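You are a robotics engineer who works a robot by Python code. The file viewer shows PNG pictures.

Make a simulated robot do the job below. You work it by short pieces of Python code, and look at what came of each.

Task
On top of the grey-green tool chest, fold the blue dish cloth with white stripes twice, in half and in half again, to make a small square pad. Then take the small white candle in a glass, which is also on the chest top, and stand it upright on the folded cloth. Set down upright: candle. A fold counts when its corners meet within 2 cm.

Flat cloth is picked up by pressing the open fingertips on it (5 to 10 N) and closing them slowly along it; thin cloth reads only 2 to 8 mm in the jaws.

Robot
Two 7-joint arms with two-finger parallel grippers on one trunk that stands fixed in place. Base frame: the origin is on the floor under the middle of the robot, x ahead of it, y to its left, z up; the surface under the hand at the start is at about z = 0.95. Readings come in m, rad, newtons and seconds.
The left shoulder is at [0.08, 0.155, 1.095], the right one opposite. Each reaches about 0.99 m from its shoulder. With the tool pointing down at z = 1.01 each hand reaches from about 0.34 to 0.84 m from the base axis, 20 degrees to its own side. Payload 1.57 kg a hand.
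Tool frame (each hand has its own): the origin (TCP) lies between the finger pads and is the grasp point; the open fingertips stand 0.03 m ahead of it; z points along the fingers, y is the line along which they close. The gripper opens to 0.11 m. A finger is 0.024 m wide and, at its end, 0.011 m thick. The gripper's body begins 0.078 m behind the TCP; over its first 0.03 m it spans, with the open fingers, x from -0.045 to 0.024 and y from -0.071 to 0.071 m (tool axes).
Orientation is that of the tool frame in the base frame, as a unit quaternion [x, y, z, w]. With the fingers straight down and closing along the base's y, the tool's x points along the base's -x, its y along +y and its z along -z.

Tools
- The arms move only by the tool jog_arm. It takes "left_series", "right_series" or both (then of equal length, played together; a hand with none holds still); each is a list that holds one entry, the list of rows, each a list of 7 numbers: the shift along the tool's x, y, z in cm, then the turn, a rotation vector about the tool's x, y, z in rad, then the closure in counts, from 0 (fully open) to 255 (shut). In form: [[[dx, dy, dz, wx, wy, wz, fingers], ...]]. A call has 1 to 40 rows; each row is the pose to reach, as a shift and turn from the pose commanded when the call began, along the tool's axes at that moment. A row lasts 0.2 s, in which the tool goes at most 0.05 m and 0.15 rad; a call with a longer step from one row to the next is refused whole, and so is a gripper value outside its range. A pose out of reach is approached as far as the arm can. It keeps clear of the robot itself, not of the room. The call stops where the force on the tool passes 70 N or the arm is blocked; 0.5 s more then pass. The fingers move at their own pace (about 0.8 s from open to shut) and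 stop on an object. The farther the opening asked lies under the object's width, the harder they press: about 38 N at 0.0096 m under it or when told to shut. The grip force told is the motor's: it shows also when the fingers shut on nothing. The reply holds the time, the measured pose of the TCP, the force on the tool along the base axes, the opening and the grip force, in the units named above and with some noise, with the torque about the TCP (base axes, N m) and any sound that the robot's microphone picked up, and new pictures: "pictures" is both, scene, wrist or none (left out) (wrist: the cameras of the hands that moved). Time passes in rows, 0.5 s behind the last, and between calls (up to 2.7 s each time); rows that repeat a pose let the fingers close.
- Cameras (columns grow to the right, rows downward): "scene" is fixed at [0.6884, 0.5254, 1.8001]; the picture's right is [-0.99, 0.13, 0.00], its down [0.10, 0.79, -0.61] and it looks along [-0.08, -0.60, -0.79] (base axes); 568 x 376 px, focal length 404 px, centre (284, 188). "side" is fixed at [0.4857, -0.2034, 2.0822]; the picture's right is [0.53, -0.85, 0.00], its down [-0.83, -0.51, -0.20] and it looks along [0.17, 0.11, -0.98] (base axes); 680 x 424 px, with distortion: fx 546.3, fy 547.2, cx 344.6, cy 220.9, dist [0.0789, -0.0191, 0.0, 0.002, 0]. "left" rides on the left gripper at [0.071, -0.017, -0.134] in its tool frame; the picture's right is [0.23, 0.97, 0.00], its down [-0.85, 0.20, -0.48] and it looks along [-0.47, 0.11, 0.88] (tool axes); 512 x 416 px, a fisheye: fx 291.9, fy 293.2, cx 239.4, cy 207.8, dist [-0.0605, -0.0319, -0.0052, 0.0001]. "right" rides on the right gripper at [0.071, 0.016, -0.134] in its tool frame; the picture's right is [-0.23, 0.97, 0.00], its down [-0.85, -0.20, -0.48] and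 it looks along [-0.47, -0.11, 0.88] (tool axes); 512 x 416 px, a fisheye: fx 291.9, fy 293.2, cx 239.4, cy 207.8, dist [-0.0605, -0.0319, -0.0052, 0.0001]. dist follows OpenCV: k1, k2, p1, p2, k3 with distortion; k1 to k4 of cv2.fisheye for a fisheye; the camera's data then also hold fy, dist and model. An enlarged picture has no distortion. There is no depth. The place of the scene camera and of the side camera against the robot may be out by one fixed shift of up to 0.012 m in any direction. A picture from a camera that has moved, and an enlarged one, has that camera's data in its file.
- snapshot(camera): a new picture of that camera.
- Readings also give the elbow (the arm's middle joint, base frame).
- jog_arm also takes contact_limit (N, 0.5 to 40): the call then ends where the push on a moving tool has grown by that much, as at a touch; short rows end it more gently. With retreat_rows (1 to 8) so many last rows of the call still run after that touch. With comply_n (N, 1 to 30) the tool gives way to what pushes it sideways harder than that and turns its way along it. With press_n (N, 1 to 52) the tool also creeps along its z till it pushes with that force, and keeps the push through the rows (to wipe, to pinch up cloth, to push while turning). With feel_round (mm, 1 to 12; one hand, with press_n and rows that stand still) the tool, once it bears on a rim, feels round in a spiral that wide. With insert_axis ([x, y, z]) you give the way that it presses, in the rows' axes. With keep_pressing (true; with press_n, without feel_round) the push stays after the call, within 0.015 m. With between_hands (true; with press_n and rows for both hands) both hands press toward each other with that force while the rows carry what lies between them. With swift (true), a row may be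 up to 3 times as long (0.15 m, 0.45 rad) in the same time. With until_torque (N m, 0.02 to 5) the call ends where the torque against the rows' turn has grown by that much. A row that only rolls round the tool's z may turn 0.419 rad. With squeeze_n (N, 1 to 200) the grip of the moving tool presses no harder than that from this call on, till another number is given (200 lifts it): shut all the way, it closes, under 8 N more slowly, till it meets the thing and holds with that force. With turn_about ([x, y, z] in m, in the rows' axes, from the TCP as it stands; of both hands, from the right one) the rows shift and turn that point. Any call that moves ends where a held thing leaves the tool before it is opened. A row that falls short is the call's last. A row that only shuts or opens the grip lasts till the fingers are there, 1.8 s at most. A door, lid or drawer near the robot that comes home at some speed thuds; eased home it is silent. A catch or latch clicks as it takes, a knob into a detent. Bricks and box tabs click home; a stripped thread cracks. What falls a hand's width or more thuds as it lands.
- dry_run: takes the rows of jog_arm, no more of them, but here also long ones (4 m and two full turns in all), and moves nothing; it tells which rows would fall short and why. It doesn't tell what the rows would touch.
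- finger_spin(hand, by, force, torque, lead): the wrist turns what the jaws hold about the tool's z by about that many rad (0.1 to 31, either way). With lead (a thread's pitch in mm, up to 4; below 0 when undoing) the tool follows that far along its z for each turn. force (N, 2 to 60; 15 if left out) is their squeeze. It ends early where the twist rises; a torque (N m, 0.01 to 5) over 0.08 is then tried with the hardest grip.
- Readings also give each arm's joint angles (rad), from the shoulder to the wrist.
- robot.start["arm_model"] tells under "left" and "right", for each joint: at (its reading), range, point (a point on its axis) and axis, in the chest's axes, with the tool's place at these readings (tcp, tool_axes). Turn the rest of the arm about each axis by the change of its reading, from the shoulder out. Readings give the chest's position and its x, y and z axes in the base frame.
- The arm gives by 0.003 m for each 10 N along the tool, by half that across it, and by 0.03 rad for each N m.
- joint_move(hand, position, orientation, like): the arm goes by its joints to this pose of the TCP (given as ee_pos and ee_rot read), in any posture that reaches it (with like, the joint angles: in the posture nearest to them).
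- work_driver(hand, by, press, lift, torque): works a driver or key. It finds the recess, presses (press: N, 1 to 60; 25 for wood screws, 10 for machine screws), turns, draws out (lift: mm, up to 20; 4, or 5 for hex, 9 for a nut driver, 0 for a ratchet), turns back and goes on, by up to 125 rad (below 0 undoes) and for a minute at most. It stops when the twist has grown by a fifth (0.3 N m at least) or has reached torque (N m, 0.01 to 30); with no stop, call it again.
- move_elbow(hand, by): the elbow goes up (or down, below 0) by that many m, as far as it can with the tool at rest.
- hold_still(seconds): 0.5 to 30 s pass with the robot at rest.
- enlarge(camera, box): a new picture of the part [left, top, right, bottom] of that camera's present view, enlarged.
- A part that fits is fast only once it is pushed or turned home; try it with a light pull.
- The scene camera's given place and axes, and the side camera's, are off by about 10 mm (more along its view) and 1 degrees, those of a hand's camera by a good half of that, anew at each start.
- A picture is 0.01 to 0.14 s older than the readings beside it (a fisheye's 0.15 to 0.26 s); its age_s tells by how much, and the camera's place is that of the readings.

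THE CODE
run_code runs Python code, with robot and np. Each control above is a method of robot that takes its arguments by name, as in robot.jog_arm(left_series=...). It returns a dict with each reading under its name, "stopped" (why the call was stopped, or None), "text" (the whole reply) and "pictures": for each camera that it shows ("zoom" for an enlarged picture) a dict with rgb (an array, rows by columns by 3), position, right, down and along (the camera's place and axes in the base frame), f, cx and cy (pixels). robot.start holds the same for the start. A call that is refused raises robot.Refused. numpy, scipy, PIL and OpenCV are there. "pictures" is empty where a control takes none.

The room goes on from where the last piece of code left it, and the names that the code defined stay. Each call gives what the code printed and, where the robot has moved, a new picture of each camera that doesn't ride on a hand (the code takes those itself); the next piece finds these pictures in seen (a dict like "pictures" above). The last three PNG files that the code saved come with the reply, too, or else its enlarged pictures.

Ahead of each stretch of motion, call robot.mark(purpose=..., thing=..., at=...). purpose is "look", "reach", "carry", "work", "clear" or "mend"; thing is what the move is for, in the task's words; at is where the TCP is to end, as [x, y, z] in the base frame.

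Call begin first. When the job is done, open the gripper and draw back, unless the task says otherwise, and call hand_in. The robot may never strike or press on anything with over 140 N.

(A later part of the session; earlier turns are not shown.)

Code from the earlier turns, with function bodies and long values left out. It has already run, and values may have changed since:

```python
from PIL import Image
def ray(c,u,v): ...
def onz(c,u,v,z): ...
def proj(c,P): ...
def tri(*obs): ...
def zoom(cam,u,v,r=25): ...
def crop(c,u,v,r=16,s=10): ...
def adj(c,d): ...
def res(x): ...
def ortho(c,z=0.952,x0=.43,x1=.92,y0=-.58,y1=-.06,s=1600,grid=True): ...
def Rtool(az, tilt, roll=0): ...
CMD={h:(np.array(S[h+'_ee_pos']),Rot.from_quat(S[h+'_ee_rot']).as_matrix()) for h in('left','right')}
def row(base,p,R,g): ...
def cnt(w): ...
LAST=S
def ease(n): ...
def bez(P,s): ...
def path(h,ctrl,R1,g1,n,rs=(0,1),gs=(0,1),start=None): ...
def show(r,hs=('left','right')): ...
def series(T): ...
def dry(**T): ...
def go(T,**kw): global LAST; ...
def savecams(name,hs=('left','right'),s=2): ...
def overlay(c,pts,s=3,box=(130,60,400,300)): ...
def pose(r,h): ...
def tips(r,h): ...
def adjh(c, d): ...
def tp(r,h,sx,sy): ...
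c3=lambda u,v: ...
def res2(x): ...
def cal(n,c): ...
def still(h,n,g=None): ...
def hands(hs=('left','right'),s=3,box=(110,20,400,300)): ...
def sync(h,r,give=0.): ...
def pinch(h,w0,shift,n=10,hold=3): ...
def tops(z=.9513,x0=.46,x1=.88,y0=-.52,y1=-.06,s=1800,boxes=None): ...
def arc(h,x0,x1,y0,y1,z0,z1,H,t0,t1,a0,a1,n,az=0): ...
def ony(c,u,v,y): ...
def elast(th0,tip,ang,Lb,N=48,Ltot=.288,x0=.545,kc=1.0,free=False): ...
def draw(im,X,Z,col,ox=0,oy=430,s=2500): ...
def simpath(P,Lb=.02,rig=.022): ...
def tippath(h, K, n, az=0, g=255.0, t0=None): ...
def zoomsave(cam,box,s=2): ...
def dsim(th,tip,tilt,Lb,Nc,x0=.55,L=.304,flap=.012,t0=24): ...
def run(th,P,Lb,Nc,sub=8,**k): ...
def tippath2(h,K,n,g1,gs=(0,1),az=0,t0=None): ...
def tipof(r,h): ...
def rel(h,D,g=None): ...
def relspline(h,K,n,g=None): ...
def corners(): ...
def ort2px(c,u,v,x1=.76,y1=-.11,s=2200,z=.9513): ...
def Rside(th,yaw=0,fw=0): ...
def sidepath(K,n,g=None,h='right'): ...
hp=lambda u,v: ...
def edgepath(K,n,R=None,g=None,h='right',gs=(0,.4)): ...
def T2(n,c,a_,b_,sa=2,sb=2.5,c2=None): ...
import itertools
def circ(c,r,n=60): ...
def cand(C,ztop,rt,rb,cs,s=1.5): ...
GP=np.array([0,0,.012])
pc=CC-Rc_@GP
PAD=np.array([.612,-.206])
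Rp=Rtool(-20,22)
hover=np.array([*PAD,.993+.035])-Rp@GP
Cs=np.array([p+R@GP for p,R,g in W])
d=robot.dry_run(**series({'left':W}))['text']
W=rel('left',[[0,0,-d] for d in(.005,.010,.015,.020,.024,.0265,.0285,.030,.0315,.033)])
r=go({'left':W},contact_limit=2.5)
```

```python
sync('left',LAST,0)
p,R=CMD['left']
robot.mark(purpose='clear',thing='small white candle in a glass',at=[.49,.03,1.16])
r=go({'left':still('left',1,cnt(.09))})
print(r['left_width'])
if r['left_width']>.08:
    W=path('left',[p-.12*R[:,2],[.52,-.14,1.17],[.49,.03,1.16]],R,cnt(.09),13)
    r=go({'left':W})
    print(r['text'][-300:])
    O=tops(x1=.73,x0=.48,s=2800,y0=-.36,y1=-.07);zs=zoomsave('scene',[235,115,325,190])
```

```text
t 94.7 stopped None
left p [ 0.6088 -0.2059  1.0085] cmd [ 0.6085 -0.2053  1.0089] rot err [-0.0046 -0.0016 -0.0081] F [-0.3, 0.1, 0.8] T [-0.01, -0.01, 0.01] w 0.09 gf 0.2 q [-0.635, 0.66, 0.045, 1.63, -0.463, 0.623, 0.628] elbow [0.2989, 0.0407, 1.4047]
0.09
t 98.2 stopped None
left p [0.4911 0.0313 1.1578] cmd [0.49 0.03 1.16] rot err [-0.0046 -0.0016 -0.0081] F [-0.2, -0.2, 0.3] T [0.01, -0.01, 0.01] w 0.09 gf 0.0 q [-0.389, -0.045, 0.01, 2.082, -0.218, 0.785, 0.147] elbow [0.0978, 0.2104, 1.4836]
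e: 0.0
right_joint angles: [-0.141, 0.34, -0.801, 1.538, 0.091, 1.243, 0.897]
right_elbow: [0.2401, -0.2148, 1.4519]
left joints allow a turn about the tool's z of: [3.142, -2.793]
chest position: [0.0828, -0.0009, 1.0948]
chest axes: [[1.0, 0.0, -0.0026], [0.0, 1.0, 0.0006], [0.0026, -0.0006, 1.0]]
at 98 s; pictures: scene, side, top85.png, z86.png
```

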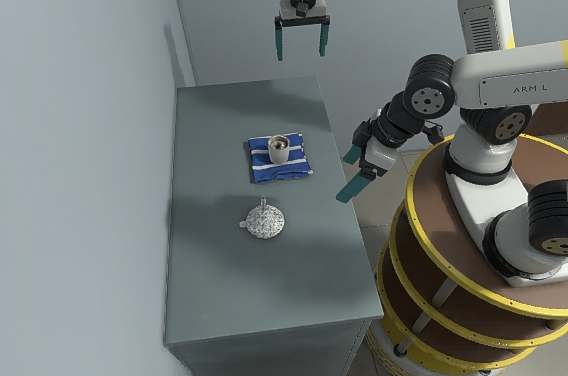

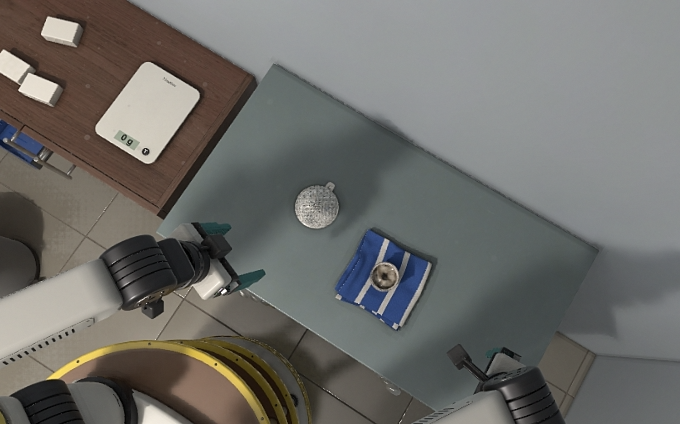

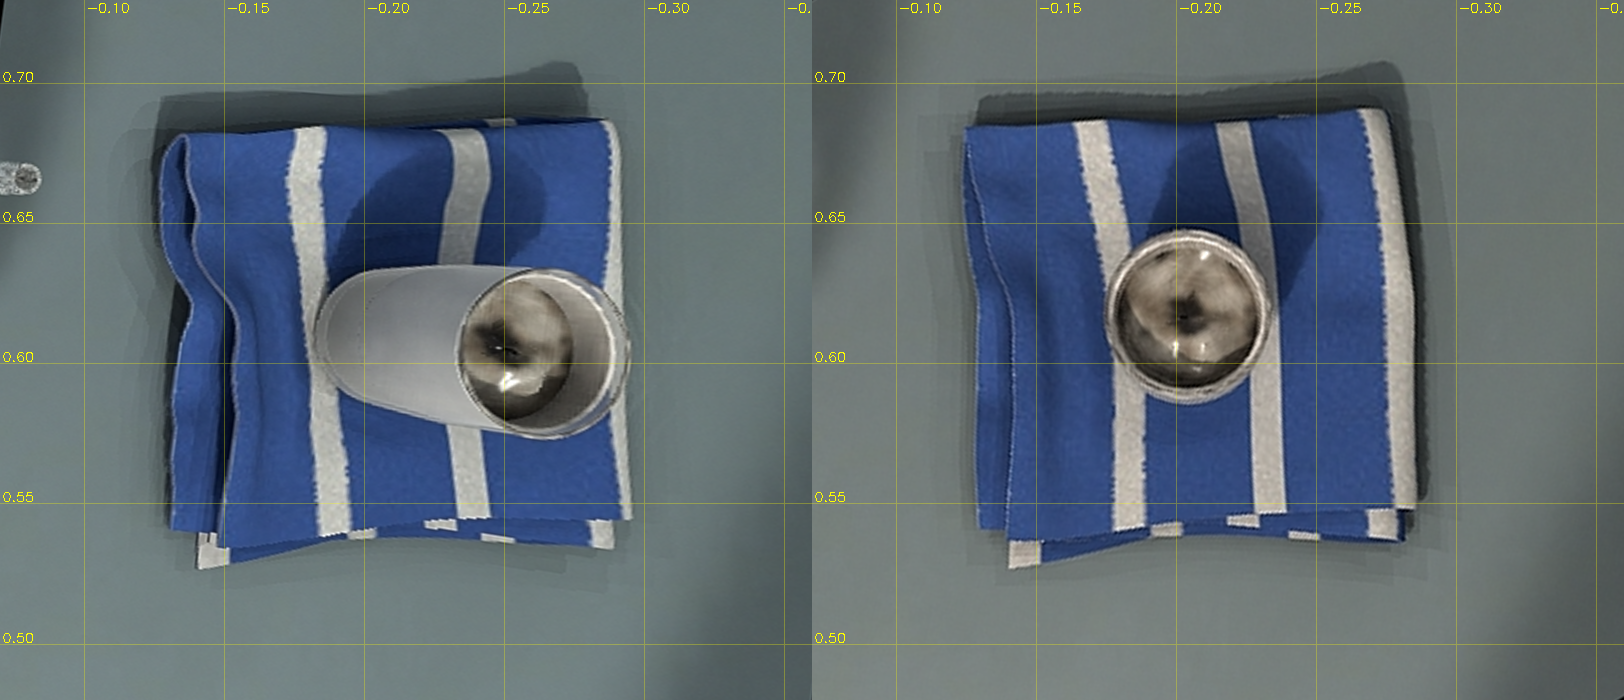

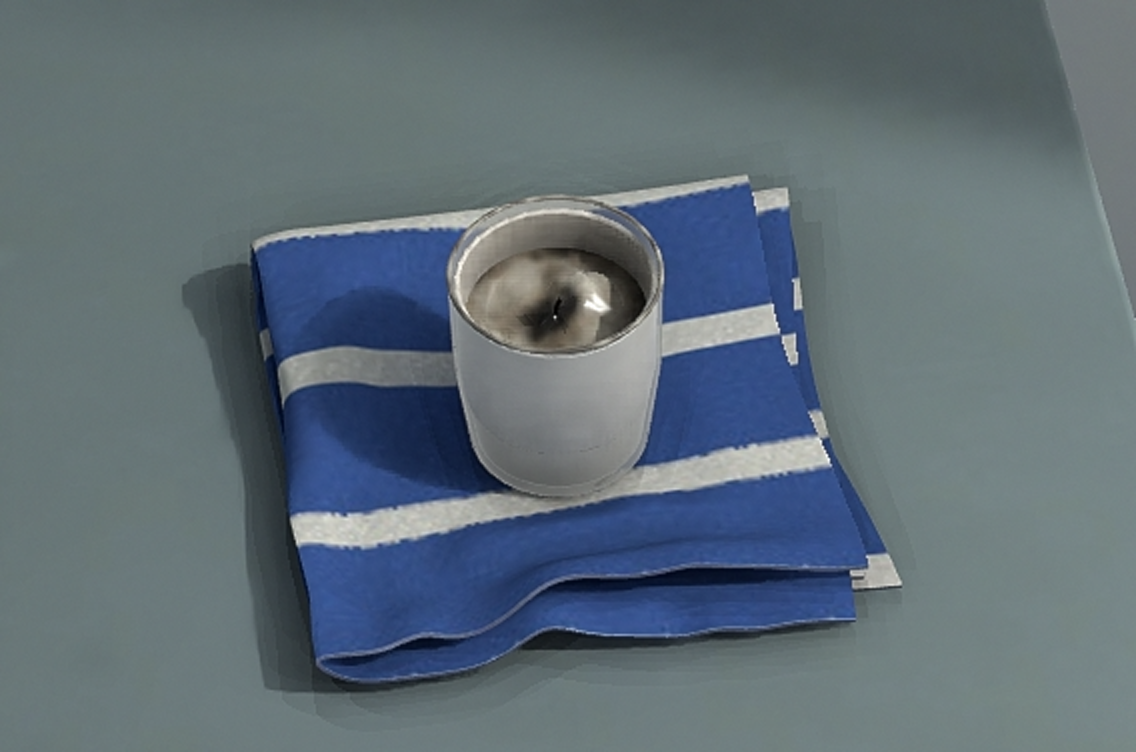

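```python
f1=cal('scene',robot.enlarge(camera='scene',box=[243,140,337,202])['pictures']['zoom'])
f2=cal('side',robot.enlarge(camera='side',box=[300,255,413,325])['pictures']['zoom'])
for n,f,P in(('f1',f1,[.535,-.14,.953]),('f2',f2,[.535,-.14,.953])):
    u,v=proj(f,P)[0];print(n,u,v)
    globals()[n+'c']=crop(f,u,v,r=60,s=6)
Image.fromarray(np.hstack([f1c,f2c])).save('fin.png')
o=lambda n,u,v:(O[n],*ort2px(O[n],u,v,x1=.73,y1=-.07,s=2800))
Q={'N1':tri(o('scene',217,547),o('side',1008-812,541)),'N2':tri(o('scene',171,529),o('side',979-812,528)),'N4':tri(o('scene',198,569),o('side',1008-812,569)),
   'far top':tri(o('scene',184,134),o('side',966-812,127)),'candle top':tri(o('scene',545,353),o('side',1189-812,316))}
for k_,v in Q.items(): print(k_,v[0],round(v[1][0],4))
for a_,b_ in itertools.combinations(['N1','N2','N4'],2): print(a_,b_,round(np.linalg.norm(Q[a_][0]-Q[b_][0]),4))
print('candle base front',onz(zs,556/2,498/2,.954))
```

```text
f1 406.5423132974407 203.00251061693555
f2 222.60902045198702 237.12834780118166
N1 [ 0.5363 -0.1405  0.9602] 0.0
N2 [ 0.5414 -0.1298  0.9531] 0.0
N4 [ 0.5269 -0.1401  0.9522] 0.0001
far top [ 0.6823 -0.1259  0.964 ] 0.0
candle top [ 0.6098 -0.2048  1.0149] 0.0005
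N1 N2 0.0138
N1 N4 0.0124
N2 N4 0.0178
candle base front [ 0.6139 -0.1807  0.954 ]
at 98 s; pictures: fin.png
```

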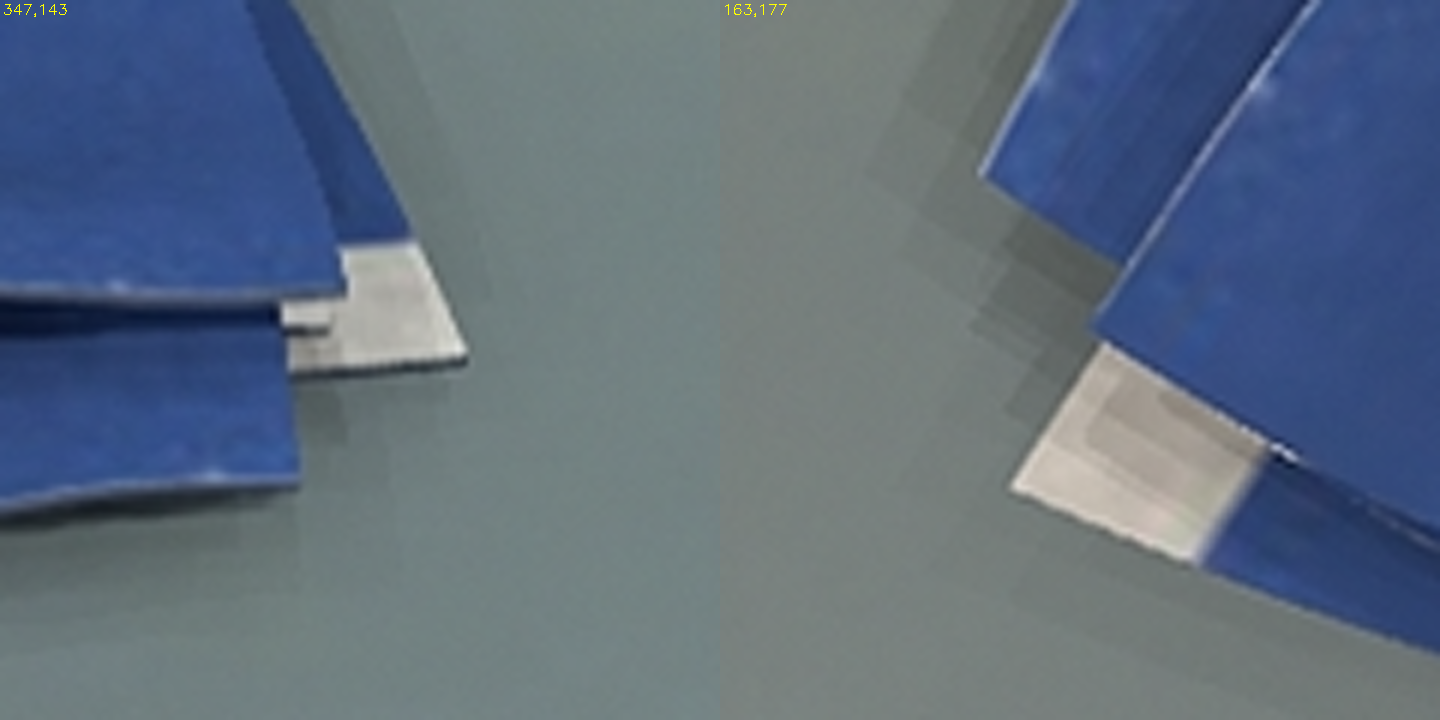

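Request:
hand_in()

```text
Handed in.
```

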